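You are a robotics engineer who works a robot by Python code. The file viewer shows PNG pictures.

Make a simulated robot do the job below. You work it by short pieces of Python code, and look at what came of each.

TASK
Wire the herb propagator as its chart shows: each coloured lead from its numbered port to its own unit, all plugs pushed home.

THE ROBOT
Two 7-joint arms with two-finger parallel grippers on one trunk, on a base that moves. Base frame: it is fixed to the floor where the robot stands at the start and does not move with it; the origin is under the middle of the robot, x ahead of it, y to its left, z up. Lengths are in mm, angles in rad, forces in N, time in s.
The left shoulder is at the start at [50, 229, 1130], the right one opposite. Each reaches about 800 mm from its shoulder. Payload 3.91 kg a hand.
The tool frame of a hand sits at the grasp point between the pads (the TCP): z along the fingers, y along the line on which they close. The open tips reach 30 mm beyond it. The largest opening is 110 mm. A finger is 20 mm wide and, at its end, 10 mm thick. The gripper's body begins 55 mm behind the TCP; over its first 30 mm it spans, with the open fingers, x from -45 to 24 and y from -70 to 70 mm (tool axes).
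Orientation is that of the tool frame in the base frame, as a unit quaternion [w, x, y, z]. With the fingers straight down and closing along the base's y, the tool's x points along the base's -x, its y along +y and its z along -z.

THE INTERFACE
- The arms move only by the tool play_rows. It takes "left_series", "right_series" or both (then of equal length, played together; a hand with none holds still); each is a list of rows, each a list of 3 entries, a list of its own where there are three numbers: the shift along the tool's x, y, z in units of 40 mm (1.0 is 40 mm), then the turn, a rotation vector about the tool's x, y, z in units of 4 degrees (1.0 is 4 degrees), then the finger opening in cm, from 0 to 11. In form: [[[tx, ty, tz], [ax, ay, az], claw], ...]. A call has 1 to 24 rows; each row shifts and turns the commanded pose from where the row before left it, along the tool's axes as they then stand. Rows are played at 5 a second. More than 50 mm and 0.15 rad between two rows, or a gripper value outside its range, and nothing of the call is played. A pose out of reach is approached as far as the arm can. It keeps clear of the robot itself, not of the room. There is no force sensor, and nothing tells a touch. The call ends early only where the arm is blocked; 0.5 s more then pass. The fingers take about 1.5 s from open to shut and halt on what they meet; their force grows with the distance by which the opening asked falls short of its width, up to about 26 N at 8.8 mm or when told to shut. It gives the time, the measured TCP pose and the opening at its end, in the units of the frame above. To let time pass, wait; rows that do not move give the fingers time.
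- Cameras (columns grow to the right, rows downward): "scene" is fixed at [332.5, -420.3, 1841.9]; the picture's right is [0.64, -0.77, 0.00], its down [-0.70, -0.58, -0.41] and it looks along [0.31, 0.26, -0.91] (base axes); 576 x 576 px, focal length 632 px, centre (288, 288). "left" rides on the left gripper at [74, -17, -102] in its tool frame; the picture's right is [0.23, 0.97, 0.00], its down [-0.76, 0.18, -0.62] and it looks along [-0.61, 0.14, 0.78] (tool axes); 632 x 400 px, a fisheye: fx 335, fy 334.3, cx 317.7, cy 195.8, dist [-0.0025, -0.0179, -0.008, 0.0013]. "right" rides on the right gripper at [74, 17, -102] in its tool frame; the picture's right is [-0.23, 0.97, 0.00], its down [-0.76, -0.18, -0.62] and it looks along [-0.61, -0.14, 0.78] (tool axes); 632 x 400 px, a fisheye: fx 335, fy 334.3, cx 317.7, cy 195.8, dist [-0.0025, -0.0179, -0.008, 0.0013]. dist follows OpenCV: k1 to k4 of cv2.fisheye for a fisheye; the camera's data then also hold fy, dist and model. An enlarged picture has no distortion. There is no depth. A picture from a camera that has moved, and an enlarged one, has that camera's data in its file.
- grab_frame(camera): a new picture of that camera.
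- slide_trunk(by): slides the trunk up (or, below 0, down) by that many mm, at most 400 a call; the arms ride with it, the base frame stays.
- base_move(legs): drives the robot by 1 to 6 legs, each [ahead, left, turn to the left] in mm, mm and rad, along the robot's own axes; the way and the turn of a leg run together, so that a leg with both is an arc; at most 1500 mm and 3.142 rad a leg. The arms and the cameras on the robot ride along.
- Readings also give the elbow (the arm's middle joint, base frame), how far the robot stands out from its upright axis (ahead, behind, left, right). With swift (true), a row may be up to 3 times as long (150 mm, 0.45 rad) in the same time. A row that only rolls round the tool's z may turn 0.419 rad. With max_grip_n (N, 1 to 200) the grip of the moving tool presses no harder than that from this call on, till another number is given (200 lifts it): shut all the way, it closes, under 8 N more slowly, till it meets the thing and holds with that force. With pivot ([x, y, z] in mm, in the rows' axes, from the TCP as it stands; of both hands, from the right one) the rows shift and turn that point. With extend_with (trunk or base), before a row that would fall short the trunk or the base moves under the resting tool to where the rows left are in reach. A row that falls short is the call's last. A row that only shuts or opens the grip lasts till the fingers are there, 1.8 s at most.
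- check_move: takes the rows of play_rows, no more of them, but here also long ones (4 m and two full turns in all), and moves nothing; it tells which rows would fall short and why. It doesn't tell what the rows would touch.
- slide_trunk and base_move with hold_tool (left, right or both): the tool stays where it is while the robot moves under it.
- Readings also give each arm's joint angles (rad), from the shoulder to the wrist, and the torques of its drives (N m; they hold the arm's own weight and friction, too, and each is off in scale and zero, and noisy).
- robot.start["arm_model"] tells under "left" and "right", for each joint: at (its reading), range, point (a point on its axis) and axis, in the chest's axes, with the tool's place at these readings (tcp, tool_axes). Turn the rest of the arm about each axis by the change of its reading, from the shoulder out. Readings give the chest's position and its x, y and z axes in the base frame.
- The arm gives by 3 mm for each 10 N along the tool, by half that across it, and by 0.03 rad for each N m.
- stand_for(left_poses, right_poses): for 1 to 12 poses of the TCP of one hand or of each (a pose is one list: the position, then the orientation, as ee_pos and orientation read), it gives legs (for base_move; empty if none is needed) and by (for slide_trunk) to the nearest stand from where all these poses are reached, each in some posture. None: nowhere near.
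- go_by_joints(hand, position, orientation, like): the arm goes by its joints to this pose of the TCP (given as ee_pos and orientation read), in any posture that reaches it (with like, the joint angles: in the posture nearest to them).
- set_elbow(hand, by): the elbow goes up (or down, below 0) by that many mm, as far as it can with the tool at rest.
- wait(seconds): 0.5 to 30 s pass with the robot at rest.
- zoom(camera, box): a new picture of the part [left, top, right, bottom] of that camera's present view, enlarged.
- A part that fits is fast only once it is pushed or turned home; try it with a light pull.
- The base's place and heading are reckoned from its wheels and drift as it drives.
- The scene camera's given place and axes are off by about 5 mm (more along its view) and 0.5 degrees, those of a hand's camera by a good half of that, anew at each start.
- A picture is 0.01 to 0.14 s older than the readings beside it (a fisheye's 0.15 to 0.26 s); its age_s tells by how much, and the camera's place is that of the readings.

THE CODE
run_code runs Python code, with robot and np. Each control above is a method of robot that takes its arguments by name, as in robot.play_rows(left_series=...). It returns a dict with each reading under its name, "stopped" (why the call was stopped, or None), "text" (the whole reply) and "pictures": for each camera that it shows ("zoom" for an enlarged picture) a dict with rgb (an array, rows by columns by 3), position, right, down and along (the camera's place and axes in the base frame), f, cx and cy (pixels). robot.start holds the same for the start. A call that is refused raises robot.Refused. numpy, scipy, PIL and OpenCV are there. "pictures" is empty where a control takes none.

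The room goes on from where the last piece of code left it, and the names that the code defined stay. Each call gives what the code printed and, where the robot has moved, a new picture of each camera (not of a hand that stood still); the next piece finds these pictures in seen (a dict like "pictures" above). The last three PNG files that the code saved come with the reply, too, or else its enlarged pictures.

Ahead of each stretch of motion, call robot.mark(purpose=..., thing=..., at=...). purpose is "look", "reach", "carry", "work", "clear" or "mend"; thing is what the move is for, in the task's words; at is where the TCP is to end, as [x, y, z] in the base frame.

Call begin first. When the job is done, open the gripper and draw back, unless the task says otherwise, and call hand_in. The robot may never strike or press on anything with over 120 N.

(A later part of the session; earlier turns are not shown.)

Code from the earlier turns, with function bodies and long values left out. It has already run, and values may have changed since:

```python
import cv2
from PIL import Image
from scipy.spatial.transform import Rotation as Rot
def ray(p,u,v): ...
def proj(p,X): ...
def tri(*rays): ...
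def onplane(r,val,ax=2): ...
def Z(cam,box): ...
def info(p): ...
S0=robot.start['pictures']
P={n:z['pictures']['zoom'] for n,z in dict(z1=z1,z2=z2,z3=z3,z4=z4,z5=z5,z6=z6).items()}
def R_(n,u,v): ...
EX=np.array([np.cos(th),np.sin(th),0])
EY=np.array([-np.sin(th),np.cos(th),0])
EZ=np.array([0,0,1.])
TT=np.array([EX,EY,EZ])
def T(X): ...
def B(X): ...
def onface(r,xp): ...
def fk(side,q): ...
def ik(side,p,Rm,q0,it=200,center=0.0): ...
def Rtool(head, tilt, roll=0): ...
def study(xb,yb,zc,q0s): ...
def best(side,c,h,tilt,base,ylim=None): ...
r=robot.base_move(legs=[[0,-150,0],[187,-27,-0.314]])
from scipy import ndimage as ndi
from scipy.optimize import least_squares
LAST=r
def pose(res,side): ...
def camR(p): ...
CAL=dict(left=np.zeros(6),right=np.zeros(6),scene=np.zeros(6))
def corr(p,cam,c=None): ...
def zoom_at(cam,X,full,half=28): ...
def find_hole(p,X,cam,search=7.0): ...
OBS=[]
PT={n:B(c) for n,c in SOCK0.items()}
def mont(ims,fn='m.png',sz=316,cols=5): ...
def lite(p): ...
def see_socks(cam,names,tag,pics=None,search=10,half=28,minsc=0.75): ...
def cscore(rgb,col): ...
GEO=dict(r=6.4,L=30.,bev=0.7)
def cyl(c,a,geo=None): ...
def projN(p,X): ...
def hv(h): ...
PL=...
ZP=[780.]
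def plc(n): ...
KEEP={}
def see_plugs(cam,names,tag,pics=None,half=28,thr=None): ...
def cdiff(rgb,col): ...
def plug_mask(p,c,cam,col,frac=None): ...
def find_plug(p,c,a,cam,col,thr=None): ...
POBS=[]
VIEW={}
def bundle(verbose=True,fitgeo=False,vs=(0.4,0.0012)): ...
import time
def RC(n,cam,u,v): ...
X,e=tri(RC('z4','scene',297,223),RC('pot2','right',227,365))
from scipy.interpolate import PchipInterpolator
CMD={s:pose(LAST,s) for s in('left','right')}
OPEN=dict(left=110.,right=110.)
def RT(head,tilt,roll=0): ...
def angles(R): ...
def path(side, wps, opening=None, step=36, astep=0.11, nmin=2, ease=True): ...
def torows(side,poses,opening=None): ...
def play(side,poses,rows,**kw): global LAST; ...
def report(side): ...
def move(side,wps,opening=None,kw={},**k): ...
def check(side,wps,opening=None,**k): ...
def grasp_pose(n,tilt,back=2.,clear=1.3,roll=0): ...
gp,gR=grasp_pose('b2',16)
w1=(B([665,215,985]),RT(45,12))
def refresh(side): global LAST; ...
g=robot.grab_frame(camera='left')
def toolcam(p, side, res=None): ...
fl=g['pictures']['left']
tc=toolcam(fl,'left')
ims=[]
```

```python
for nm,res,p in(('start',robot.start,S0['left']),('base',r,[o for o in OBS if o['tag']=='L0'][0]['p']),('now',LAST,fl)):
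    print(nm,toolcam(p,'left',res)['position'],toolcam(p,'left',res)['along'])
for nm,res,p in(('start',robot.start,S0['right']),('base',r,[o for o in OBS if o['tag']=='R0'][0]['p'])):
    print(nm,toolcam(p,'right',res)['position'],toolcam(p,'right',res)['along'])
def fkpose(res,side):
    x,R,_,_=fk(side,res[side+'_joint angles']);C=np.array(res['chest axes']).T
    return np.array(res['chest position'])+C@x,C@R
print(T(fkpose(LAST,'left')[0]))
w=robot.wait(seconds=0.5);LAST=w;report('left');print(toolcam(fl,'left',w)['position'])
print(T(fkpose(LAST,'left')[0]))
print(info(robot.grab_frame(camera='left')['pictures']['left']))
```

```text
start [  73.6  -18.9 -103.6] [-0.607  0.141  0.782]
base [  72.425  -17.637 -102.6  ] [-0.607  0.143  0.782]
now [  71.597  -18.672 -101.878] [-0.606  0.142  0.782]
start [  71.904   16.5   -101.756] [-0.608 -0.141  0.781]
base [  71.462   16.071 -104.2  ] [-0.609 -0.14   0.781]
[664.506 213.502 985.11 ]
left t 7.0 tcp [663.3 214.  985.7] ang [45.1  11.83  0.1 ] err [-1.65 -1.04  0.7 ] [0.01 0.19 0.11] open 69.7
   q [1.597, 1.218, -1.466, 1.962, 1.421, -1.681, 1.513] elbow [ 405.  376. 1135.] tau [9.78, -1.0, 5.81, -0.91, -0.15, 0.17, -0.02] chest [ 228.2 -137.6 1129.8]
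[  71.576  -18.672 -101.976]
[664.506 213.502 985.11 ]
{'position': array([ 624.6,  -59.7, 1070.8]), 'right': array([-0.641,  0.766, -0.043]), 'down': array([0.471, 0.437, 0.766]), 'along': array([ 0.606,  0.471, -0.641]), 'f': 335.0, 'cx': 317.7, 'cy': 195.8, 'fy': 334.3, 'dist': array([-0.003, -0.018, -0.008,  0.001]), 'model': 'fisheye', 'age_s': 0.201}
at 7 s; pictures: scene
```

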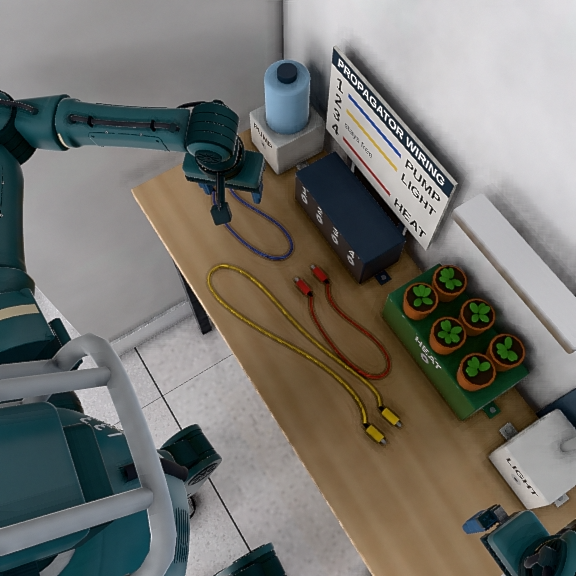

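```python
HIST=[]
gp,gR=grasp_pose('b2',16)
robot.mark(purpose='reach',thing='blue lead plug',at=gp.tolist())
move('left',[(gp-gR[:,2]*45,gR)],opening=32)
ims=see_plugs('left',['b1','b2'],'L2',half=50)
ims+=see_socks('left',['pump'],'L2',half=50)
fl=robot.grab_frame(camera='left')['pictures']['left'];tc=toolcam(fl,'left');print(tc['position'])
HIST.append(('L2',pose(LAST,'left'),CMD['left'],lite(fl)))
mont(ims,cols=3,sz=500)
for s,nm in((-1,'fc'),(1,'fd')):
    u,v=proj(tc,[0,s*16,30]);P[nm]=Z('left',[int(u-35),int(v-35),int(u+35),int(v+35)]);Image.fromarray(P[nm]['rgb']).save(nm+'.png')
```

```text
left t 9.4 tcp [726.7 357.6 851. ] ang [101.37  15.71   0.01] err [ 0.59  0.45 -1.42] [-0.29  0.05 -0.2 ] open 32.0
   q [1.401, 1.065, -1.621, 1.281, 1.297, -1.477, 2.035] elbow [ 448.  351. 1101.] tau [12.15, 1.52, 4.94, -0.16, -0.34, 0.06, 0.0] chest [ 228.  -136.7 1128.6]
L2 left pump [403.7 391.3] 0.96 7.3 pred [378. 367.]
[  74.449  -17.319 -104.151]
at 9 s; pictures: scene, left, m.png, fc.png, fd.png
```

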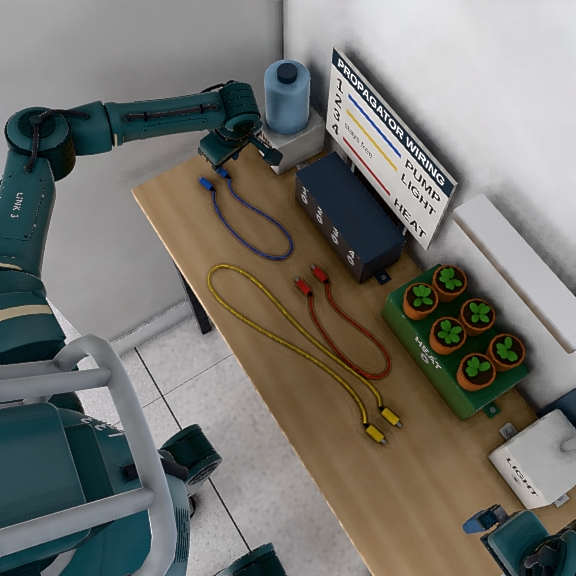

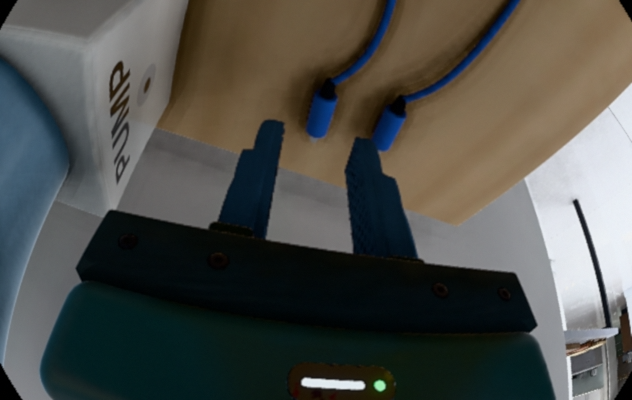

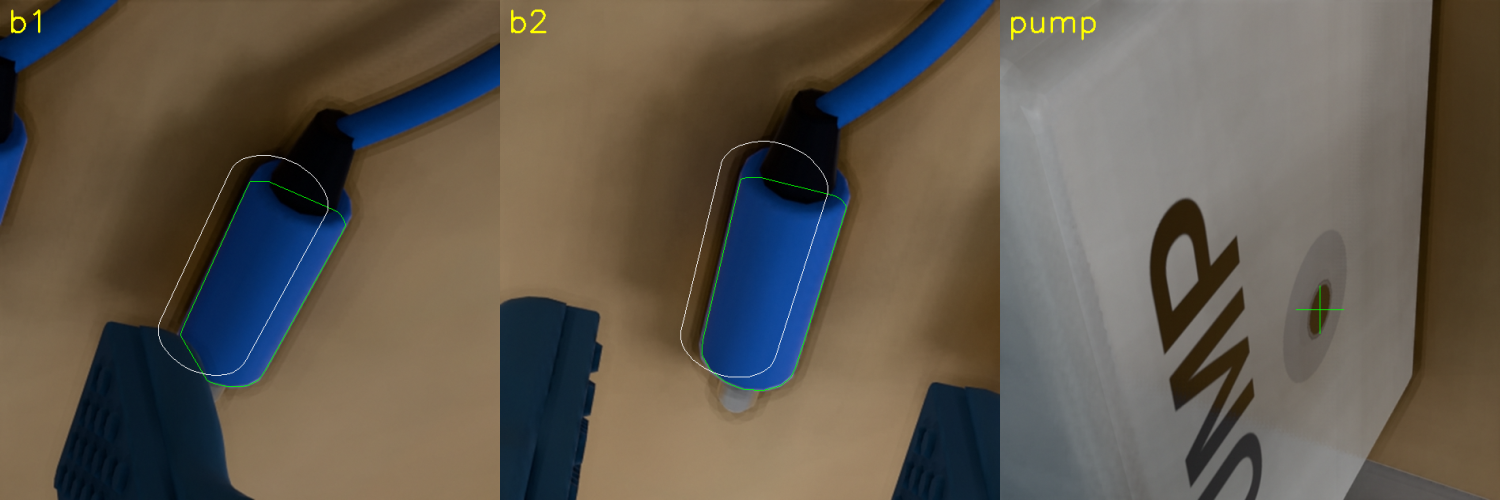

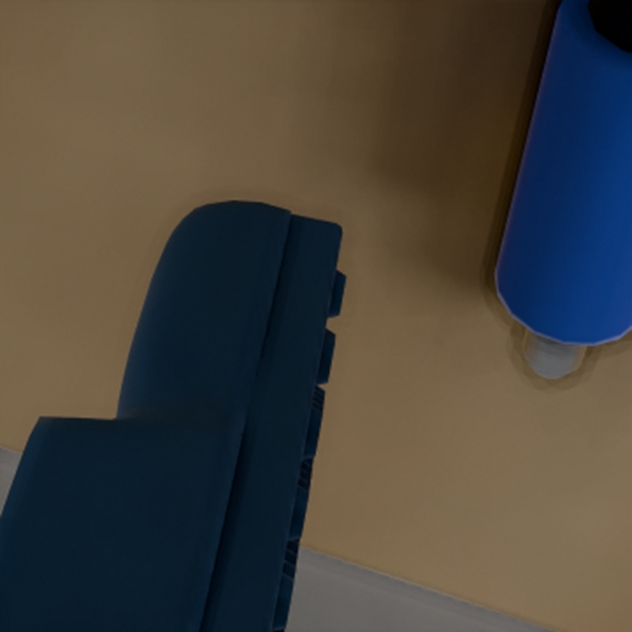

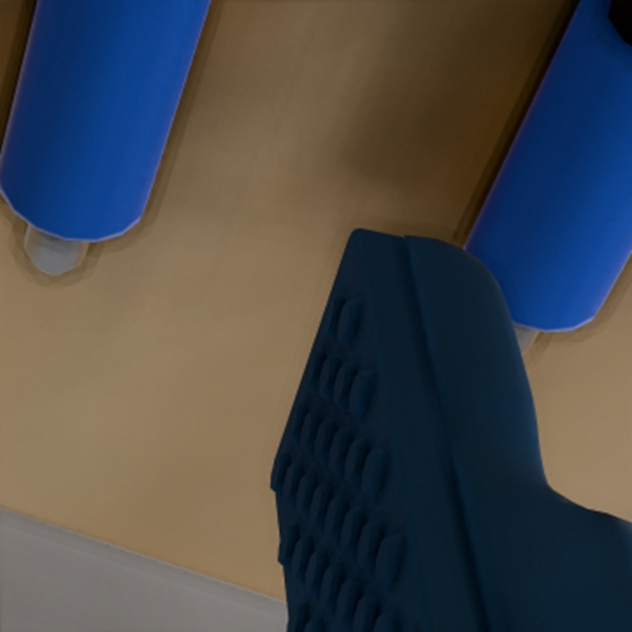

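```python
NOM=dict(left=(np.array([74,-17,-102.]),camR(toolcam(S0['left'],'left',robot.start))),right=(np.array([74,17,-102.]),camR(toolcam(S0['right'],'right',robot.start))))
def nomR(s):
    # fingers-down frame: 38.5 deg pitch, 13.1 deg yaw, mirrored for the right hand
    M=np.array([[0.2268,0.9739,0],[-0.762,0.1775,-0.6228],[-0.6066,0.1413,0.7823]]).T
    if s=='right':M=np.diag([1,-1,1])@M@np.diag([-1,1,1])
    U,_,V=np.linalg.svd(M);return U@V
MT={s:NOM[s][0].copy() for s in NOM}
def mountR(s):return nomR(s)@Rot.from_rotvec(CAL[s][3:]).as_matrix()
def tcam(p,s,t=None):
    M=mountR(s);q=dict(p);q.update(position=MT[s] if t is None else t,right=M[:,0],down=M[:,1],along=M[:,2]);return q
FO=dict(left=[('fa',10,-1,69.7,(328,238)),('fb',10,1,69.7,(311,240)),('fb',-10,1,69.7,(211,474)),('fc',10,-1,32,(343,225)),('fd',10,1,32,(353,227)),('fd',-10,1,32,(270,484)),('f3',10,-1,110,(524,162)),('f3',-10,-1,110,(524,288))],
        right=[('f1',10,-1,110.1,(425,79)),('f1',-10,-1,110.1,(492,205)),('f2',10,1,110.1,(85,162)),('f2',-10,1,110.1,(85,293))])
def fit_mount(s):
    def res(x):
        o=[(proj(tcam(P[n],s,x[:3]),[xx*x[4]/10,sg*(op/2+x[3]),30])-uv)/P[n]['f']*150/0.15 for n,xx,sg,op,uv in FO[s]]
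        return np.r_[np.concatenate(o),(x[:3]-NOM[s][0])/3,(x[3]-0.5)/0.5,(x[4]-10)/0.5]
    r_=least_squares(res,np.r_[NOM[s][0],0.5,10]);MT[s]=r_.x[:3];print(s,'mount',r_.x,(r_.fun[:-5]*0.15).round(2))
fit_mount('left');fit_mount('right')
def cdiff(rgb,col):
    a=rgb.astype(np.float32);R,G,Bl=a[...,0],a[...,1],a[...,2]
    return dict(r=R-1.3*G,b=Bl-1.3*G,y=G-1.5*Bl)[col]
def hull(p,c,a,g=None):
    uv=projN(p,cyl(c,a,g));i=cv2.convexHull(uv.astype(np.float32),returnPoints=False)[:,0];return uv[i]
def sdist(H,pts):
    E=np.roll(H,-1,0)-H;N=np.c_[E[:,1],-E[:,0]];N/=np.linalg.norm(N,axis=1)[:,None]+1e-12
    if ((H-H.mean(0))*N).sum()<0:N=-N
    return (pts@N.T-(H*N).sum(1)).max(1)
def edges(p,pc,c,a,col,rng=2.0,rear=False,n=90):
    # colour edges across the model's outline; the rear end (boot) is left out
    s=cv2.GaussianBlur(cdiff(p['rgb'],col),(0,0),0.8);H=hull(pc,c,a);Hc=np.vstack([H,H[:1]]);d=np.r_[0,np.cumsum(np.linalg.norm(np.diff(Hc,axis=0),axis=1))]
    t=np.linspace(0,d[-1],n,endpoint=False);f=lambda t:np.c_[np.interp(t%d[-1],d,Hc[:,0]),np.interp(t%d[-1],d,Hc[:,1])]
    Q=f(t);Tn=f(t+2)-f(t-2);N=np.c_[Tn[:,1],-Tn[:,0]];N/=np.linalg.norm(N,axis=1)[:,None];N*=np.sign(((Q-H.mean(0))*N).sum(1))[:,None]
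    px=pc['f']/((c-pc['position'])@pc['along']);ax=proj(pc,c+a)-proj(pc,c);ax/=np.linalg.norm(ax);out=[]
    k=np.arange(-rng*px,rng*px,0.5);top=np.percentile(ndi.map_coordinates(s,(H.mean(0)+(Q-H.mean(0))*0.5).T[::-1],order=1),75)
    for q,nn in zip(Q,N):
        if nn@ax<-0.35 and not rear:continue
        X=q+np.outer(k,nn)
        if X.min()<1 or X[:,0].max()>s.shape[1]-2 or X[:,1].max()>s.shape[0]-2:continue
        v=ndi.map_coordinates(s,X.T[::-1],order=1);gr=-np.gradient(ndi.gaussian_filter1d(v,2));i=gr.argmax()
        if i<4 or i>len(k)-5:continue
        drop=v[max(0,i-10)]-v[min(len(v)-1,i+10)]
        if drop<0.18*top or v[min(len(v)-1,i+12)]>0.3*top:continue
        w=np.clip(gr[i-4:i+5],0,None);out.append(q+nn*(k[i-4:i+5]@w/w.sum()))
    return np.array(out)
def see_plugs(cam,names,tag,pics=None,half=28,rear=False):
    full=robot.grab_frame(camera=cam)['pictures'][cam] if pics is None else None;ims=[]
    for n in names:
        c,a=plc(n);p=(pics.get((tag,n)) if pics else zoom_at(cam,c,full,half))
        if p is None:continue
        KEEP[tag,n]=p;pc=corr(p,cam,CAL[cam]+VIEW.get(tag,0));im=p['rgb'].copy();h=PL[n][2]
        mm=plug_mask(p,c,cam,n[0])
        if mm is None:continue
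        cy,cx=ndi.center_of_mass(mm);c=onplane(ray(pc,cx,cy),c[2])
        for rng in(3.5,2,1.2):
            E=edges(p,pc,c,hv(h),n[0],rng,rear)
            if len(E)<10:break
            s=least_squares(lambda x:sdist(hull(pc,np.r_[x[:2],c[2]],hv(x[2])),E),np.r_[c[:2],h],loss='cauchy',f_scale=2,x_scale=[1,1,.05],diff_step=None).x;c=np.r_[s[:2],c[2]];h=s[2]
        if len(E)<10:print('no edges',n);continue
        E=E[np.abs(sdist(hull(pc,c,hv(h)),E))<4]
        POBS[:]=[o for o in POBS if not(o['tag']==tag and o['name']==n)];POBS.append(dict(tag=tag,cam=cam,name=n,p=lite(p),E=E))
        print(tag,n,T(c).round(1),round(np.degrees(h)+18,1),len(E))
        cv2.polylines(im,[hull(pc,c,hv(h)).round().astype(np.int32)],True,(255,255,255),1)
        for e in E:cv2.circle(im,tuple(int(round(v)) for v in e),2,(0,255,0),-1)
        cv2.putText(im,tag+n,(10,40),0,1.3,(255,255,0),2);ims.append(im)
    return ims
POBS=[];ims=[]
ims+=see_plugs('scene',list(PL),'s',pics=KEEP,rear=True)
ims+=see_plugs('left',list(PL),'L0',pics=KEEP,rear=True)
ims+=see_plugs('right',list(PL),'R0',pics=KEEP,rear=True)
ims+=see_plugs('left',list(PL),'L1',pics=KEEP)
ims+=see_plugs('left',list(PL),'L2',pics=KEEP)
mont(ims,cols=6,sz=300)
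```

```text
left mount [  77.975  -17.329 -106.443    0.659    9.884] [ 0.03  0.02 -0.01  0.06 -0.13  0.31  0.08 -0.01  0.1   0.05  0.06 -0.65 -0.06 -0.06 -0.08  0.28]
right mount [  76.247   17.806 -104.586    0.248    9.911] [-0.04 -0.03  0.09  0.33 -0.04  0.03 -0.   -0.31]
s b1 [681.8 369.4 782.7] 102.1 78
s b2 [721.8 378.2 782.7] 102.0 77
s r1 [720.1  80.7 782.7] 96.5 80
s r2 [759.3  85.3 782.7] 96.4 80
s y1 [ 673.4 -204.1  782.7] -76.7 90
s y2 [ 711.4 -194.9  782.7] -76.8 90
L0 b1 [681.8 368.3 782.7] 102.3 80
L0 b2 [722.  377.3 782.7] 102.0 79
L0 r1 [720.   80.9 782.7] 96.4 90
L0 r2 [759.3  85.4 782.7] 96.4 90
L0 y1 [ 673.1 -203.9  782.7] -76.7 79
R0 y1 [ 673.4 -204.3  782.7] -76.6 85
R0 y2 [ 711.4 -195.1  782.7] -76.7 85
L1 b1 [681.7 369.2 782.7] 102.2 72
L1 b2 [721.8 377.9 782.7] 101.9 72
L2 b1 [678.3 370.7 782.7] 102.6 63
L2 b2 [718.7 379.6 782.7] 102.3 71
at 9 s; pictures: m.png
```

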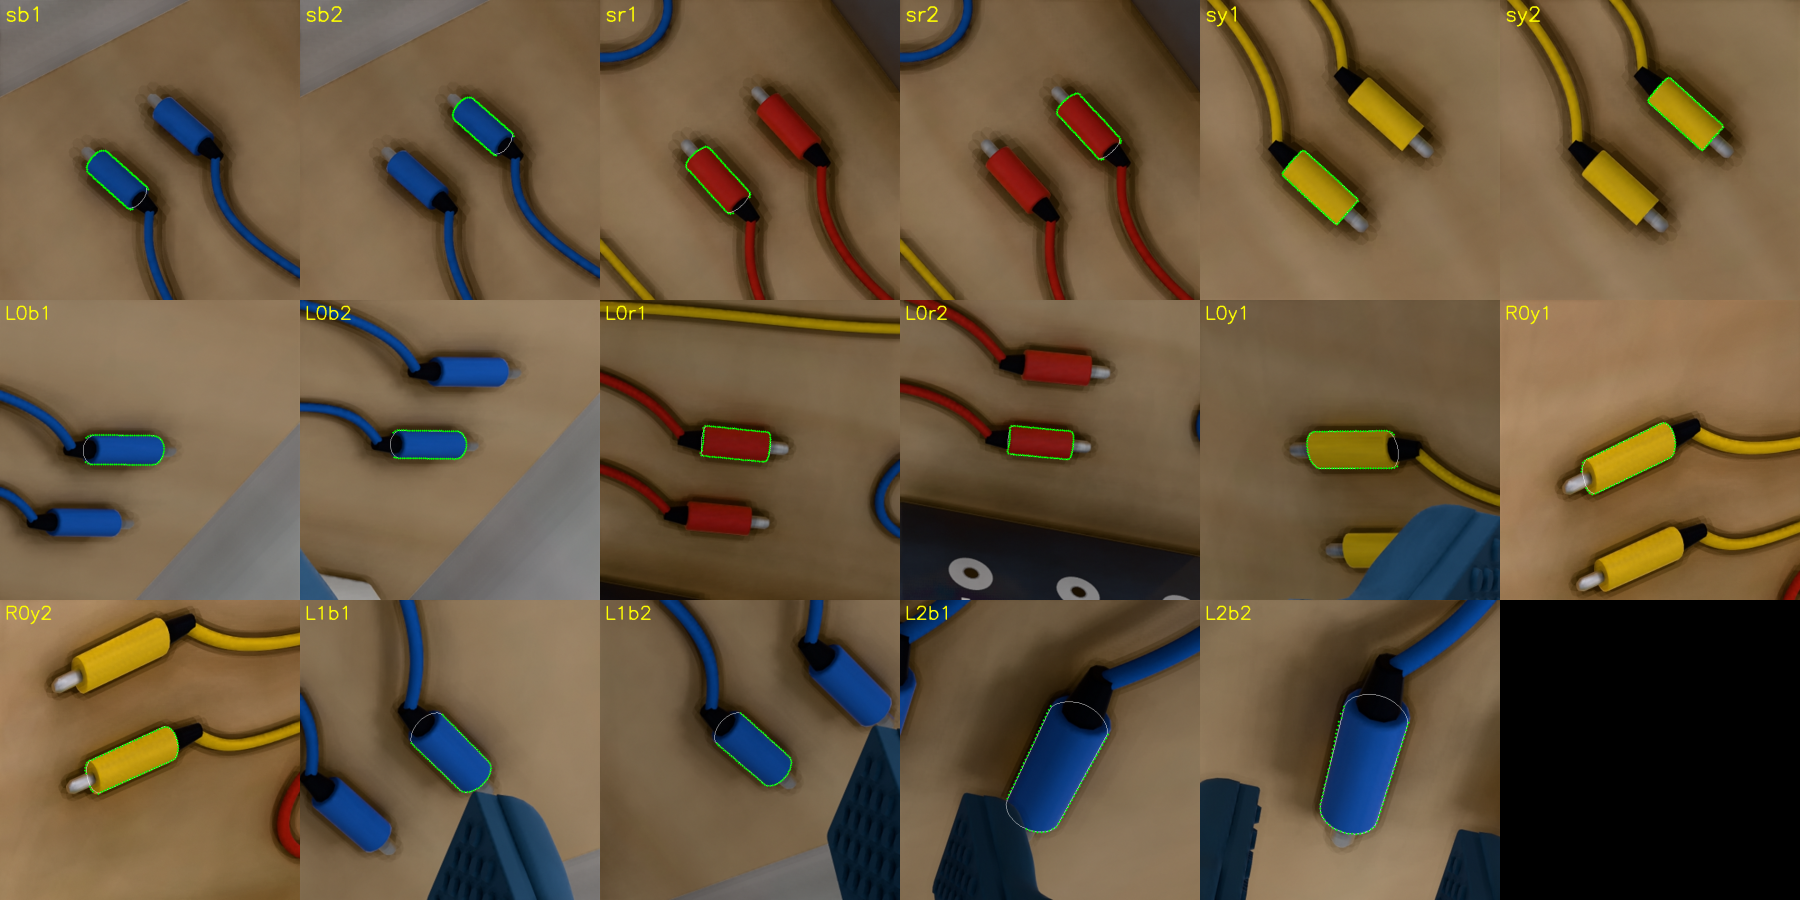

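```python
NOMT=dict(left=np.array([73.5,-17.4,-102.4]),right=np.array([73.5,17.4,-102.4]))
VP={}   # tag -> (side, tool position, tool R) as read
def addview(tag,side,res,p):
    x,R=pose(res,side);Rc=camR(p)@nomR(side).T;Rm=Rot.from_matrix(np.array([R,Rc])).mean().as_matrix()
    VP[tag]=(side,(x+np.array(p['position'])-Rm@NOMT[side])/2,Rm);VIEW.setdefault(tag,np.zeros(6))
pick=lambda tag:[o for o in OBS+POBS if o['tag']==tag][0]['p']
VIEW={}
addview('L0','left',r,pick('L0'));addview('R0','right',r,pick('R0'));addview('L1','left',w,pick('L1'));addview('L2','left',LAST,pick('L2'))
MC=dict(left=np.r_[MT['left'],CAL['left'][3:]],right=np.r_[MT['right'],CAL['right'][3:]],scene=CAL['scene'].copy())
def rv(v):return cv2.Rodrigues(np.array(v,float))[0]
def toolpose(tag,vw=None):
    s,x,R=VP[tag];v=VIEW[tag] if vw is None else vw;return x+v[:3],rv(v[3:])@R
def withcam(p,pos,M):
    q=dict(p);q.update(position=pos,right=M[:,0],down=M[:,1],along=M[:,2],M=M);return q
_nom={s:nomR(s) for s in NOMT}
def camR(p):
    if 'M' in p:return p['M']
    M=np.array([p['right'],p['down'],p['along']]).T;U,_,V=np.linalg.svd(M);return U@V
SCM=camR(S0['scene']);SCP=np.array(S0['scene']['position'])
def vcam(p,cam,tag,mc=None,vw=None):
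    m=MC[cam] if mc is None else mc
    if cam=='scene':return withcam(p,SCP+SCM@m[:3],SCM@rv(m[3:]))
    if tag is None:return withcam(p,m[:3],_nom[cam]@rv(m[3:]))
    x,R=toolpose(tag,vw);return withcam(p,x+R@m[:3],R@_nom[cam]@rv(m[3:]))
CUR={}
def corr(p,cam,c=None):return vcam(p,cam,CUR.get(cam))
FX=dict(off=0.5,hw=10.)
def bundle(verbose=True,nfev=12):
    tags=list(VP);sn=list(PT);pn=list(PL);cams=['left','right','scene']
    blocks=[('c',c,MC[c]) for c in cams]+[('s',n,PT[n]) for n in sn]+[('p',n,PL[n]) for n in pn]+[('g','g',np.array([ZP[0],GEO['r'],GEO['L'],GEO['bev']])),('f','f',np.array([FX['off'],FX['hw']]))]+[('v',t,VIEW[t]) for t in tags]
    idx={};i=0
    for k,n,v in blocks:idx[k,n]=np.arange(i,i+len(v));i+=len(v)
    x0=np.concatenate([v for _,_,v in blocks]).astype(float);terms=[]
    def cam_(o,x):return vcam(o['p'],o['cam'],o['tag'],x[idx['c',o['cam']]],None if o['cam']=='scene' else x[idx['v',o['tag']]])
    def deps(o):return [('c',o['cam'])]+([] if o['cam']=='scene' else [('v',o['tag'])])
    for o in OBS:
        def f(x,o=o):
            p=cam_(o,x);X=x[idx['s',o['name']]];d=np.linalg.norm(X-p['position']);return (proj(p,X)-o['uv'])/p['f']*d/(0.08+d*2e-4)
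        terms.append((f,deps(o)+[('s',o['name'])],o['tag']+o['name']))
    for o in POBS:
        def f(x,o=o):
            p=cam_(o,x);q=x[idx['p',o['name']]];g=x[idx['g','g']];c=np.r_[q[:2],g[0]];d=np.linalg.norm(c-p['position'])
            return sdist(hull(p,c,hv(q[2]),dict(r=g[1],L=g[2],bev=g[3])),o['E'])/p['f']*d/(0.3+d*6e-4)
        terms.append((f,deps(o)+[('p',o['name']),('g','g')],o['tag']+o['name']))
    for s in('left','right'):
        def f(x,s=s):
            of,hw=x[idx['f','f']]
            return np.concatenate([(proj(vcam(P[n],s,None,x[idx['c',s]]),[xx*hw/10,sg*(op/2+of),30])-uv)/P[n]['f']*150/0.3 for n,xx,sg,op,uv in FO[s]])
        terms.append((f,[('c',s),('f','f')],'finger'+s))
    def pri(k,n,mu,sg):terms.append((lambda x:(x[idx[k,n]]-mu)/sg,[(k,n)],None))
    for s in('left','right'):pri('c',s,np.r_[NOMT[s],0,0,0],np.r_[[3]*3,[0.005]*3])
    pri('c','scene',0,np.r_[[10]*3,[.015]*3]);pri('g','g',np.array([782,6.4,28,0.7]),np.array([20,.5,1,.3]));pri('f','f',np.array([.5,10]),.5)
    for t in tags:pri('v',t,0,np.r_[[0.7]*3,[0.0012]*3])
    for n in pn:pri('p',n,PL[n].copy(),np.array([100,100,3]))
    terms.append((lambda x:(lambda z:(z-z.mean())/0.5)(np.array([x[idx['s',n]][2] for n in sn])),[('s',n) for n in sn],None))
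    x=x0.copy();eps=np.full(len(x),1e-3)
    for (k,n),ii in idx.items():
        if k in'cv':eps[ii[3:]]=1e-5
        if k=='p':eps[ii[2]]=1e-4
    for it in range(nfev):
        H=np.zeros((len(x),len(x)));b=np.zeros(len(x));cost=0
        for f,dp,nm in terms:
            e=np.atleast_1d(f(x));ii=np.concatenate([idx[d] for d in dp]);J=np.zeros((len(e),len(ii)))
            for j,a in enumerate(ii):
                y=x.copy();y[a]+=eps[a];J[:,j]=(f(y)-e)/eps[a]
            wt=1/np.sqrt(1+e**2/4) if nm else np.ones(len(e));H[np.ix_(ii,ii)]+=J.T@(J*wt[:,None]);b[ii]+=J.T@(e*wt);cost+=(e**2*wt).sum()
        dx=-np.linalg.solve(H,b);x+=dx
        if np.abs(dx/eps).max()<15:break
    for c in cams:MC[c]=x[idx['c',c]]
    for n in sn:PT[n]=x[idx['s',n]]
    for n in pn:PL[n]=x[idx['p',n]]
    g=x[idx['g','g']];ZP[0]=g[0];GEO.update(r=g[1],L=g[2],bev=g[3]);FX.update(off=x[idx['f','f']][0],hw=x[idx['f','f']][1])
    for t in tags:VIEW[t]=x[idx['v',t]]
    if verbose:
        print('cost',round(cost,1),'it',it,'big:',[(nm,round(float(np.sqrt((f(x)**2).mean())),1)) for f,_,nm in terms if nm and np.sqrt((f(x)**2).mean())>1])
        for c in cams:print(c,MC[c][:3].round(2),np.degrees(MC[c][3:]).round(2))
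        print({n:T(PT[n]).round(1).tolist() for n in sn});print({n:T(np.r_[PL[n][:2],ZP[0]]).round(1).tolist()+[round(float(np.degrees(PL[n][2])+18),1)] for n in pn})
        print({k:round(float(v),2) for k,v in {**GEO,**FX}.items()})
        for t in tags[-4:]:print(t,VIEW[t][:3].round(2),(VIEW[t][3:]*1000).round(1))
t=time.time();bundle();print(time.time()-t)
CUR['left']='L2';CUR['right']='R0'
x,R=toolpose('L2');print('true tool',T(x),angles(R),'minus cmd',T(x-CMD['left'][0]))
gp,gR=grasp_pose('b2',16);print(T(gp),angles(gR),R.T@(gp-x))
```

```text
cost 77.3 it 7 big: []
left [  77.56  -17.02 -105.48] [-0.1  -0.14  0.03]
right [  76.33   18.21 -104.8 ] [-0.05  0.1  -0.18]
scene [-5.33  1.93  8.8 ] [-0.33  0.16  0.41]
{'pump': [808.0, 360.2, 822.7], 'p1': [807.0, 214.8, 822.6], 'p2': [806.6, 164.5, 822.7], 'p3': [806.2, 114.4, 822.6], 'p4': [806.0, 64.3, 822.4], 'heat': [804.2, -151.2, 822.5], 'light': [802.6, -381.7, 822.3]}
{'b1': [679.5, 366.9, 783.9, 102.3], 'b2': [719.5, 375.7, 783.9, 102.1], 'r1': [717.3, 80.4, 783.9, 96.5], 'r2': [756.5, 84.9, 783.9, 96.5], 'y1': [670.2, -203.8, 783.9, -76.7], 'y2': [708.3, -194.6, 783.9, -76.8]}
{'r': 6.42, 'L': 27.43, 'bev': 0.21, 'off': 0.4, 'hw': 9.84}
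L0 [-0.15  0.01  0.28] [-0.2  0.3  0.4]
R0 [-0.01 -0.24 -0.03] [ 0.1 -0.1 -0. ]
L1 [ 0.56  0.68 -0.45] [ 0.3 -0.3 -0.1]
L2 [-0.4  -0.48  0.24] [ 0.   0.3 -0.2]
2.319713830947876
true tool [726.453 356.3   852.008] [101.439  15.767   0.063] minus cmd [ 0.364 -0.801 -0.409]
[721.482 366.313 810.331] [102.119  16.      0.   ] [ 0.932  2.841 43.047]
at 9 s; pictures: none, as the robot has not moved
```

```python
OFF={}
def sync(side,tag):
    x,R=toolpose(tag);OFF[side]=(CMD[side][0]-x,CMD[side][1]@R.T);CUR[side]=tag
def C(side,p,R):return p+OFF[side][0],OFF[side][1]@R
def grip(side,o,**kw):
    return play(side,[CMD[side]],[[[0,0,0],[0,0,0],o/10]],**kw)
def newview(side,tag):
    fl=robot.grab_frame(camera=side)['pictures'][side];addview(tag,side,LAST,fl);CUR[side]=tag;return fl
sync('left','L2')
robot.mark(purpose='reach',thing='blue lead plug',at=gp.tolist())
move('left',[C('left',gp,gR)],step=22)
grip('left',0)
fl=newview('left','L3')
P['h1']=zoom_at('left',plc('b2')[0],fl,55)
Image.fromarray(P['h1']['rgb']).save('h.png')
```

```text
left t 10.4 tcp [721.  367.5 812.1] ang [102.38  16.14  -0.35] err [-0.09  0.38  1.36] [-0.12 -0.27  0.12] open 32.0
   q [1.318, 1.049, -1.627, 1.23, 1.278, -1.386, 2.047] elbow [ 444.  349. 1086.] tau [10.63, 1.69, 4.43, -0.54, -0.11, 0.21, -0.02] chest [ 227.8 -137.  1128.6]
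left t 11.2 tcp [720.6 367.1 812. ] ang [102.49  16.12  -0.2 ] err [-0.47 -0.06  1.26] [-0.12 -0.12  0.23] open 11.8
   q [1.318, 1.049, -1.627, 1.23, 1.279, -1.388, 2.046] elbow [ 444.  349. 1086.] tau [11.19, 2.75, 4.72, -0.82, -0.35, 0.34, -0.01] chest [ 227.7 -137.  1128.5]
at 11 s; pictures: scene, left, h.png
```

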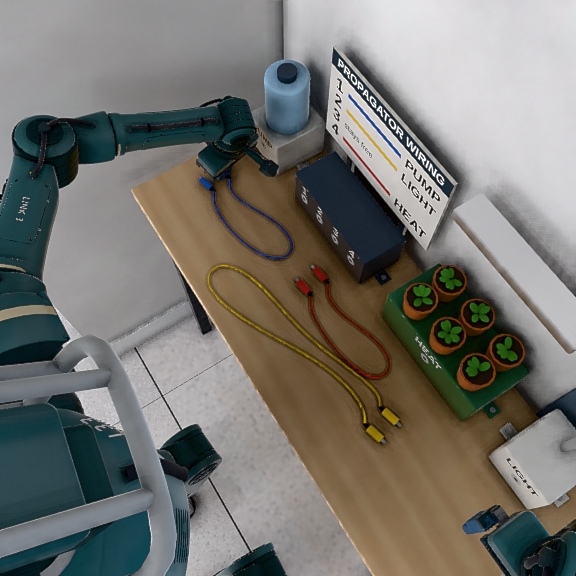

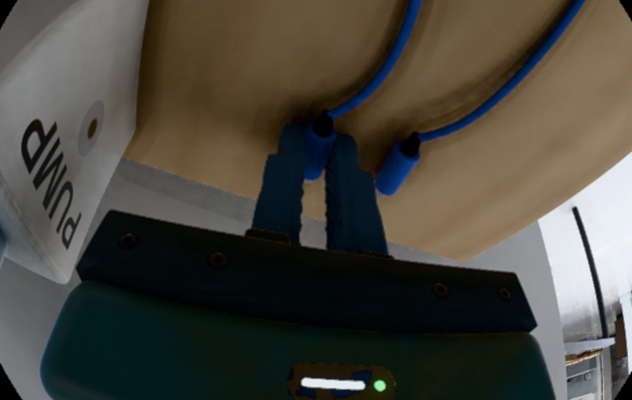

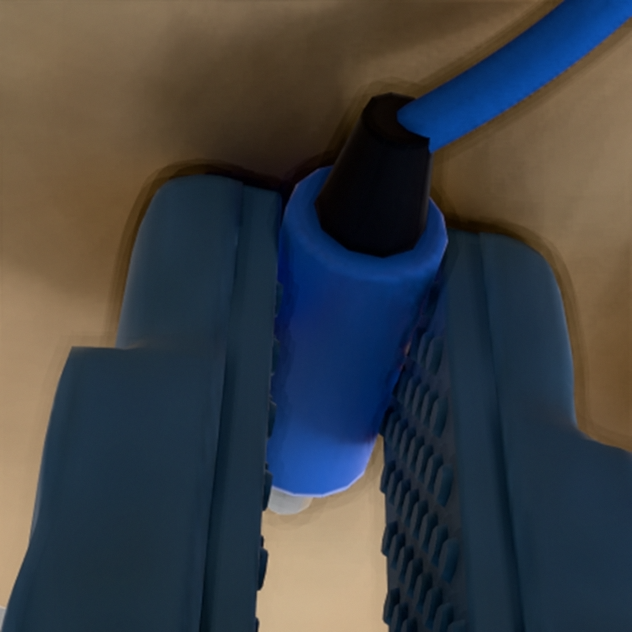

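```python
ims=see_plugs('left',['b1'],'L3',half=50)+see_socks('left',['pump'],'L3',half=50)
bundle();sync('left','L3')
def axis_t(pitch,yaw):
    # plug axis in the tool frame; pitch = lean of the fingers when the plug is level
    return np.array([-np.cos(pitch)*np.cos(yaw),np.sin(yaw),np.sin(pitch)*np.cos(yaw)])
def plug_in_tool(n,tag):
    x,R=toolpose(tag);c,a=plc(n);ct=R.T@(c-x);at=R.T@a;return np.r_[ct,np.arctan2(at[2],-at[0]),np.arcsin(at[1])]
BOX=dict(left=[262,95,372,205],right=[263,95,373,205])
def inhand(side,col,h0,sig=(1.5,0.3,1.0,0.03,0.015),p=None):
    p=p or Z(side,BOX[side]);pc=vcam(p,side,None);h=h0.copy()
    for rng in(2.0,1.2,1.0):
        E=edges(p,pc,h[:3],axis_t(*h[3:]),col,rng,rear=True,n=140)
        f=lambda x:np.r_[sdist(hull(pc,x[:3],axis_t(*x[3:])),E)/3.0,(x-h0)/np.array(sig)]
        h=least_squares(f,h,loss='cauchy',f_scale=0.7,x_scale=[1,1,1,.03,.03]).x
    e=sdist(hull(pc,h[:3],axis_t(*h[3:])),E);im=p['rgb'].copy();a=axis_t(*h[3:])
    cv2.polylines(im,[hull(pc,h[:3],a).round().astype(np.int32)],True,(255,255,255),1)
    for q,ee in zip(E,e):cv2.circle(im,tuple(int(round(v)) for v in q),2,(0,255,0) if abs(ee)<3 else (255,0,0),-1)
    for c_,r_ in((h[:3]-a*GEO['L']/2,GEO['r']),):
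        cv2.polylines(im,[hull(pc,c_,a,dict(r=r_,L=0.02,bev=0.005)).round().astype(np.int32)],True,(255,255,0),1)
    cv2.polylines(im,[hull(pc,h[:3]+a*(GEO['L']/2+4.2),a,dict(r=2.25,L=8.4,bev=1.3)).round().astype(np.int32)],True,(255,0,255),1)
    print('in hand',h[:3].round(2),np.degrees(h[3:]).round(2),'n',len(E),'med',np.median(np.abs(e)).round(2),'tip',(h[:3]+a*22).round(2))
    return h,im,p
h0=plug_in_tool('b2','L3');print(h0[:3],np.degrees(h0[3:]));h0[1]=0;h0[4]=0
HB,im,pA=inhand('left','b',h0)
mont(ims+[im],cols=3,sz=632)
```

```text
L3 b1 [678.  367.9 783.9] 102.1 71
L3 left pump [390.4 361.6] 0.97 6.9 pred [386.4 355.7]
cost 82.5 it 6 big: []
left [  77.61  -17.02 -105.7 ] [-0.08 -0.14  0.02]
right [  76.33   18.22 -104.99] [-0.01  0.1  -0.18]
scene [-5.21  1.46  8.96] [-0.35  0.14  0.43]
{'pump': [807.8, 360.0, 823.0], 'p1': [806.7, 214.6, 823.0], 'p2': [806.2, 164.3, 823.1], 'p3': [805.9, 114.3, 823.0], 'p4': [805.6, 64.2, 822.9], 'heat': [803.8, -151.2, 823.0], 'light': [802.2, -381.5, 822.7]}
{'b1': [679.2, 366.6, 784.4, 102.2], 'b2': [719.2, 375.3, 784.4, 102.1], 'r1': [717.0, 80.3, 784.4, 96.4], 'r2': [756.1, 84.8, 784.4, 96.5], 'y1': [669.9, -203.7, 784.4, -76.7], 'y2': [708.0, -194.6, 784.4, -76.8]}
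{'r': 6.42, 'L': 27.41, 'bev': 0.21, 'off': 0.45, 'hw': 9.85}
R0 [ 0.06 -0.12  0.06] [ 0.1 -0.1 -0.1]
L1 [ 0.51  0.7  -0.3 ] [ 0.5 -0.2 -0.2]
L2 [-0.8  -0.53  0.52] [ 0.2  0.6 -0.5]
L3 [ 0.35 -0.07 -0.62] [-0.3 -0.6  0.5]
[-1.864 -0.007 28.656] [16.159 -0.419]
in hand [-1.82  0.15 29.02] [15.06  0.05] n 62 med 0.63 tip [-23.07   0.17  34.73]
at 11 s; pictures: m.png
```

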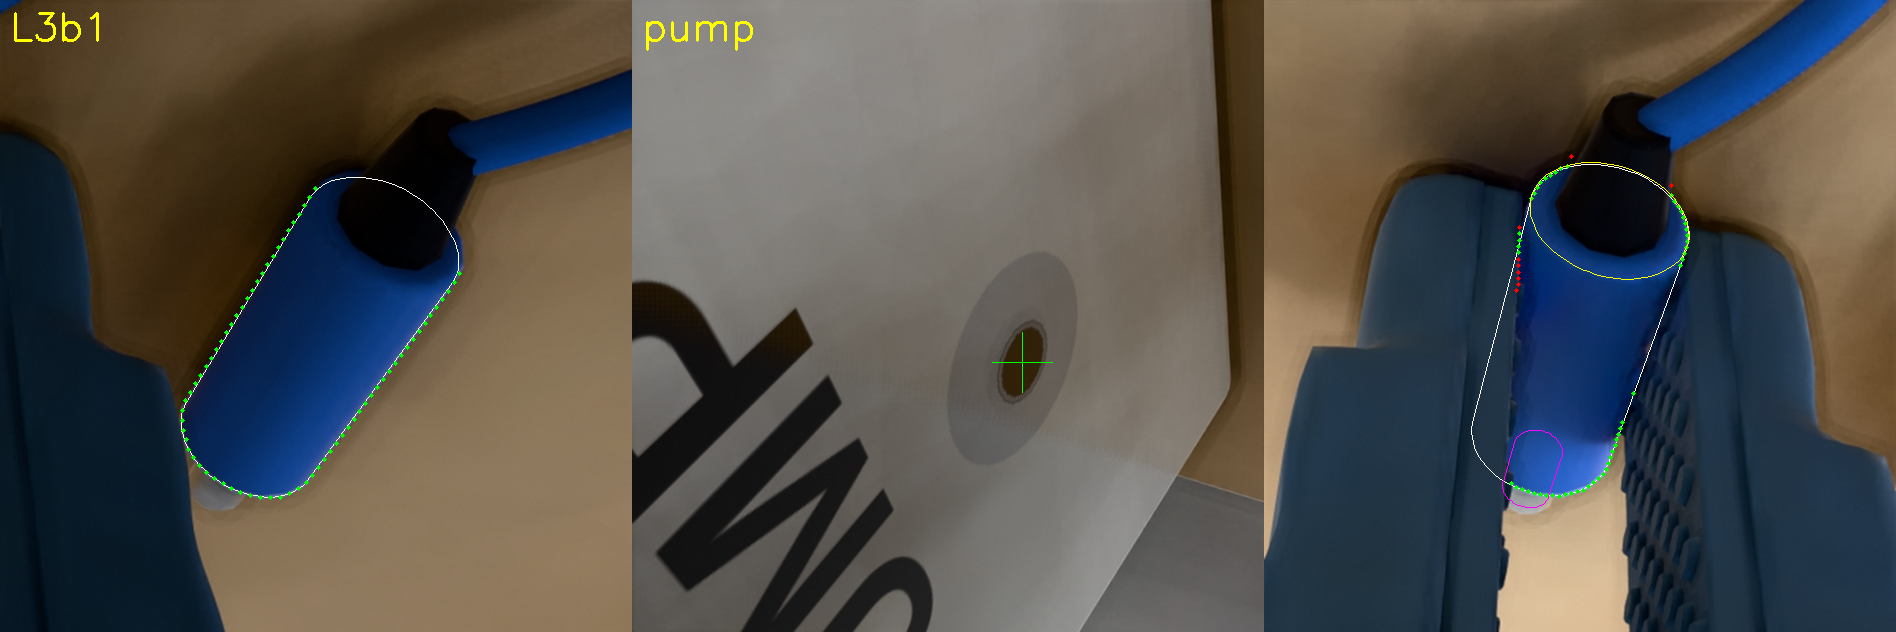

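```python
HB=(HB+np.r_[-1.86,0,28.66,np.radians(16.16),0])/2
def face_head():
    Q=np.array([T(PT[n]) for n in PT]);k=np.polyfit(Q[:,1],Q[:,0],1)[0];return -np.degrees(np.arctan(k))
def ins_pose(sock,h,gap,roll=0,dy=0,dz=0):
    # tool pose with the plug's shoulder 'gap' mm in front of the socket's face
    hd=face_head();R=RT(hd-np.degrees(h[4]),np.degrees(h[3]),roll);a=hv(np.radians(hd-18))
    c=PT[sock]-a*(gap+GEO['L']/2)+np.cross(EZ,a)*dy+EZ*dz
    return c-R@h[:3],R
print(face_head())
ip,iR=ins_pose('p1',HB,20);print(T(ip),iR@axis_t(*HB[3:]))
x,R=toolpose('L3')
wps=[C('left',x+[0,0,35],R),C('left',B([728,300,885]),RT(55,16)),C('left',ip-EX*22+EZ*8,RT(6,16)),C('left',ip,iR)]
check('left',wps)
robot.mark(purpose='carry',thing='blue lead plug to port 1',at=ip.tolist())
move('left',wps,step=30)
fl=newview('left','L4')
ims=see_socks('left',['p2','p3','pump'],'L4',half=45)
h,im,pB=inhand('left','b',HB)
mont(ims+[im],cols=4,sz=474)
P['h2']=zoom_at('left',PT['p1'],fl,45);Image.fromarray(P['h2']['rgb']).save('h.png')
```

```text
-0.4314230435061495
[763.48  214.825 850.282] [ 0.949 -0.316  0.   ]
19 every row is in reach
left t 15.4 tcp [763.2 217.1 848.1] ang [-0.8  15.36  0.1 ] err [-0.26  0.85 -1.52] [ 0.08  0.04 -0.07] open 11.8
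   q [1.388, 1.04, -1.63, 1.559, 1.33, -1.124, 0.571] elbow [ 449.  347. 1098.] tau [12.06, 1.3, 5.85, 0.28, -0.23, 0.43, 0.03] chest [ 228.7 -137.5 1131.9]
L4 left p2 [329.8 329.1] 0.92 6.6 pred [341.4 328.6]
L4 left p3 [352.8 333.9] 0.94 6.6 pred [362.2 336.7]
L4 left pump [240.7 302.7] 0.99 6.4 pred [273.1 296.7]
in hand [-1.81  0.09 29.11] [15.18  0.32] n 61 med 0.61 tip [-23.04   0.21  34.87]
at 15 s; pictures: scene, left, m.png, h.png
```

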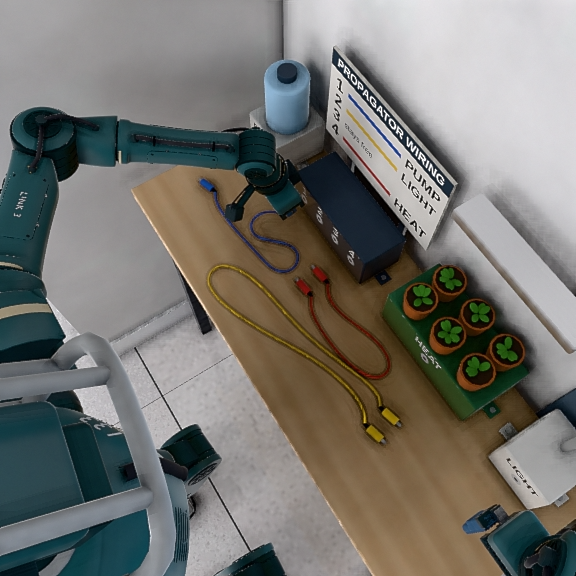

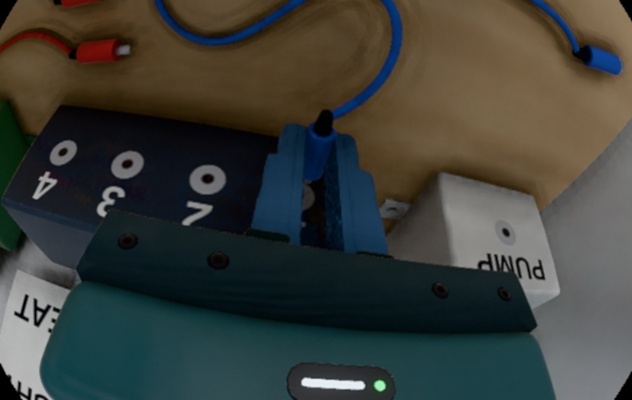

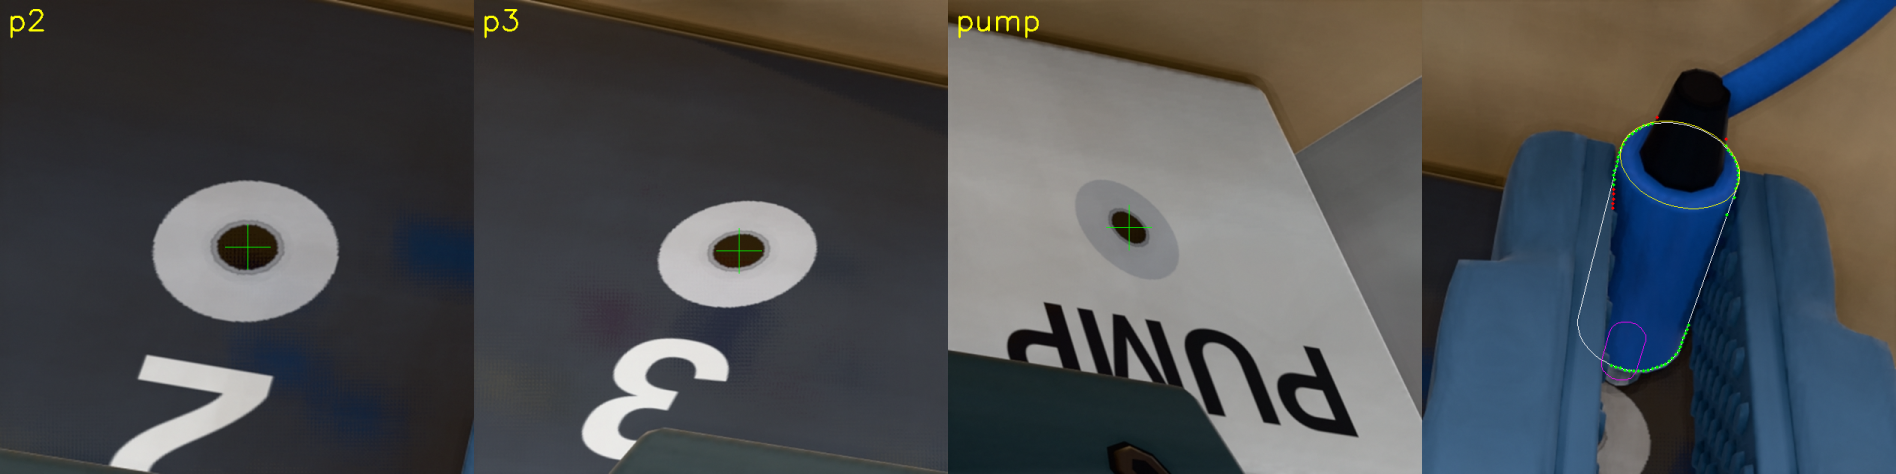

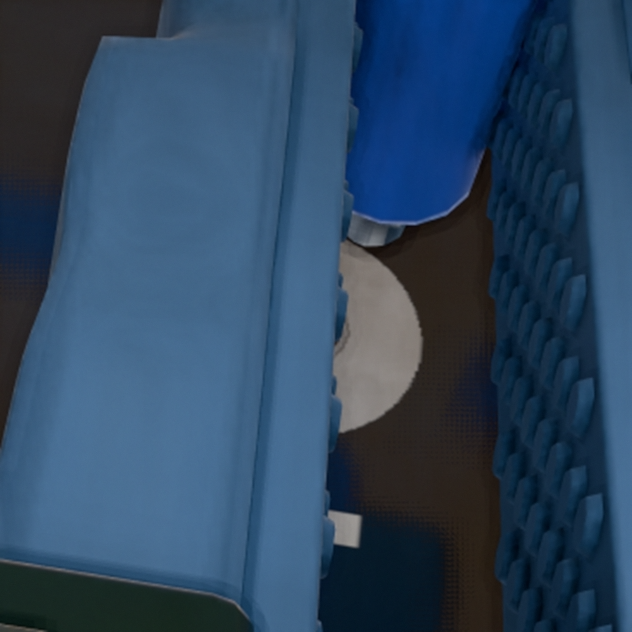

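```python
ims=see_socks('left',['p4'],'L4',half=45)
bundle();sync('left','L4')
def ringpts(sock,rad):
    t=np.linspace(0,2*np.pi,90);return PT[sock]+rad*(np.outer(np.cos(t),EY)+np.outer(np.sin(t),EZ))
def ring_overlay(p,side,sock,rads=(3.3,10.)):
    pc=corr(p,side);im=p['rgb'].copy()
    for rad in rads:
        for q in projN(pc,ringpts(sock,rad)):cv2.circle(im,tuple(int(round(v)) for v in q),1,(0,255,0),-1)
    return im
def status(side,sock,h,tag):
    x,R=toolpose(tag);a=R@axis_t(*h[3:]);sh=x+R@h[:3]+a*GEO['L']/2;hd=np.radians(face_head()-18);n=hv(hd);l=np.cross(EZ,n)
    d=sh-PT[sock];dt=d+a*9
    print('shoulder gap %.2f  side %.2f up %.2f | pin tip side %.2f up %.2f | yaw %.2f pitch %.2f'%(-d@n,d@l,d[2],dt@l,dt[2],np.degrees(np.arcsin(a@l)),np.degrees(np.arcsin(a[2]))))
    return np.array([-d@n,d@l,d[2]])
status('left','p1',HB,'L4');status('left','p1',h,'L4')
p2z=zoom_at('left',PT['p2'],fl,45)
mont([ring_overlay(P['h2'],'left','p1'),ring_overlay(p2z,'left','p2')],sz=632)
```

```text
L4 left p4 [375.4 342.2] 0.94 6.7 pred [383.8 346.3]
cost 125.2 it 4 big: [('L1p2', 1.1), ('L4p2', 1.3)]
left [  78.36  -17.09 -106.61] [-0.15 -0.14 -0.03]
right [  76.59   18.28 -105.57] [ 0.01  0.09 -0.16]
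scene [-6.31  2.52  9.03] [-0.31  0.22  0.49]
{'pump': [808.0, 358.7, 824.3], 'p1': [806.8, 213.7, 823.9], 'p2': [806.7, 163.7, 823.5], 'p3': [805.8, 113.5, 823.9], 'p4': [805.0, 63.2, 824.1], 'heat': [803.2, -151.8, 824.0], 'light': [801.3, -381.9, 823.7]}
{'b1': [679.6, 365.7, 785.3, 102.2], 'b2': [719.5, 374.4, 785.3, 102.1], 'r1': [716.9, 79.6, 785.3, 96.4], 'r2': [756.1, 84.0, 785.3, 96.4], 'y1': [669.4, -204.1, 785.3, -76.7], 'y2': [707.5, -195.0, 785.3, -76.9]}
{'r': 6.41, 'L': 27.39, 'bev': 0.21, 'off': 0.69, 'hw': 9.91}
L1 [ 1.04  0.39 -0.71] [ 0.6 -0.4 -1.7]
L2 [-0.69 -0.68  0.53] [ 0.4  0.7 -0.7]
L3 [ 0.5  -0.2  -0.49] [-0.4 -0.7  0.5]
L4 [-0.78  1.31  0.96] [-1.4  0.4  3.6]
shoulder gap 21.47  side 3.20 up -0.94 | pin tip side 3.19 up -0.97 | yaw -0.09 pitch -0.23
shoulder gap 21.43  side 3.29 up -1.10 | pin tip side 3.32 up -1.07 | yaw 0.20 pitch 0.20
at 15 s; pictures: m.png
```

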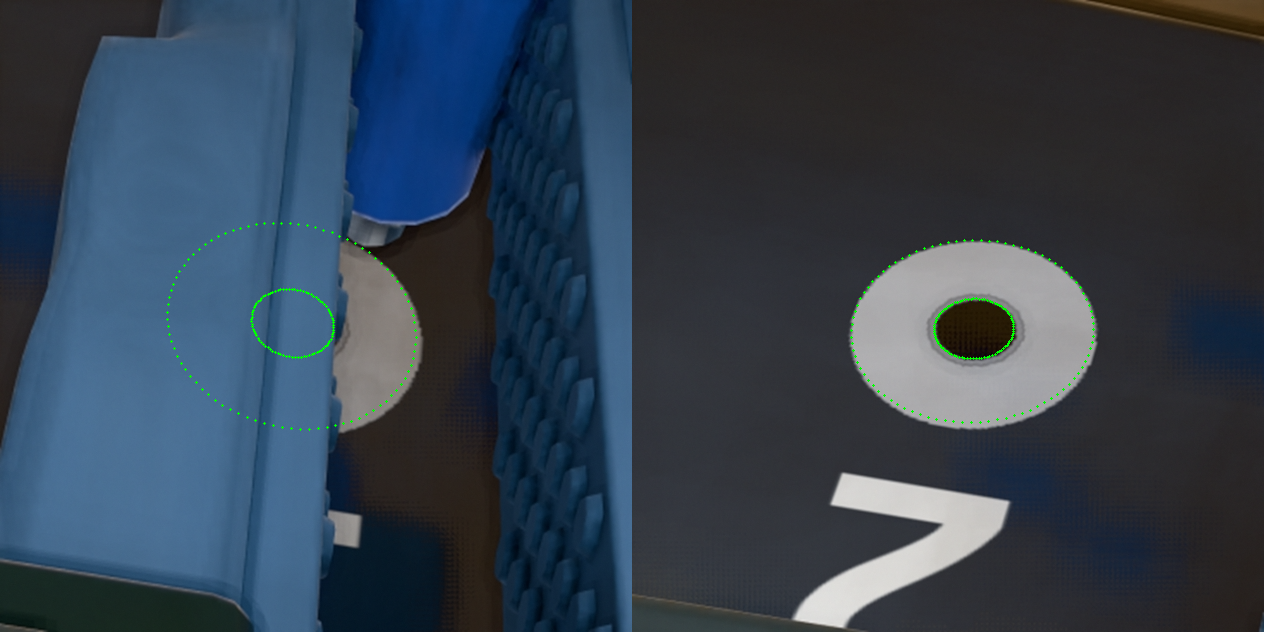

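```python
for o in OBS:
    if o['tag'] in('L4','L1'):
        p=vcam(o['p'],o['cam'],o['tag']);print(o['tag'],o['name'],o['p']['position'],o['p']['f'],o['p']['cx'],o['p']['cy'],(proj(p,PT[o['name']])-o['uv']).round(1))
o0=[o for o in OBS if o['tag']=='L4']
ims=see_socks('left',['p2','p3','p4','pump'],'L4b',half=45)
OBS[:]=[o for o in OBS if o['tag']!='L4b']
print(info(robot.grab_frame(camera='left')['pictures']['left']),info(seen['left']))
```

```text
L1 pump [ 624.6  -59.7 1070.8] 2357.6 551.2 329.0 [-1.1 -0.2]
L1 p1 [ 624.6  -59.7 1070.8] 2068.1 1143.7 923.8 [-0.  -0.2]
L1 p2 [ 624.6  -59.7 1070.8] 1692.1 1255.5 1068.4 [0.7 1. ]
L1 p3 [ 624.6  -59.7 1070.8] 1272.1 1276.9 1107.3 [ 0.  -0.5]
L4 p2 [694.4 -15.9 929.9] 2044.2 1025.4 435.9 [-2.1 -1.2]
L4 p3 [694.4 -15.9 929.9] 1536.0 1341.4 499.0 [0.3 0.6]
L4 pump [694.4 -15.9 929.9] 1501.7 -713.3 115.9 [ 0.9 -0.5]
L4 p4 [694.4 -15.9 929.9] 1019.9 1368.6 512.7 [0.1 0.4]
L4b left p2 [343.7 329.3] 0.94 6.7 pred [341.8 328.2]
L4b left p3 [359.7 334.1] 0.94 6.7 pred [359.8 334.5]
L4b left p4 [389.4 347.5] 0.95 6.7 pred [389.8 348.1]
L4b left pump [274.  298.3] 0.99 6.6 pred [275.1 298.1]
{'position': array([694.4, -15.9, 929.9]), 'right': array([ 0.109,  0.992, -0.059]), 'down': array([ 0.596, -0.018,  0.803]), 'along': array([ 0.796, -0.122, -0.593]), 'f': 335.0, 'cx': 317.7, 'cy': 195.8, 'fy': 334.3, 'dist': array([-0.003, -0.018, -0.008,  0.001]), 'model': 'fisheye', 'age_s': 0.189} {'position': array([694.4, -15.9, 929.9]), 'right': array([ 0.109,  0.992, -0.059]), 'down': array([ 0.596, -0.018,  0.803]), 'along': array([ 0.796, -0.122, -0.593]), 'f': 335.0, 'cx': 317.7, 'cy': 195.8, 'fy': 334.3, 'dist': array([-0.003, -0.018, -0.008,  0.001]), 'model': 'fisheye', 'age_s': 0.189}
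at 15 s; pictures: 119_zoom.png, 120_zoom.png, 121_zoom.png
```

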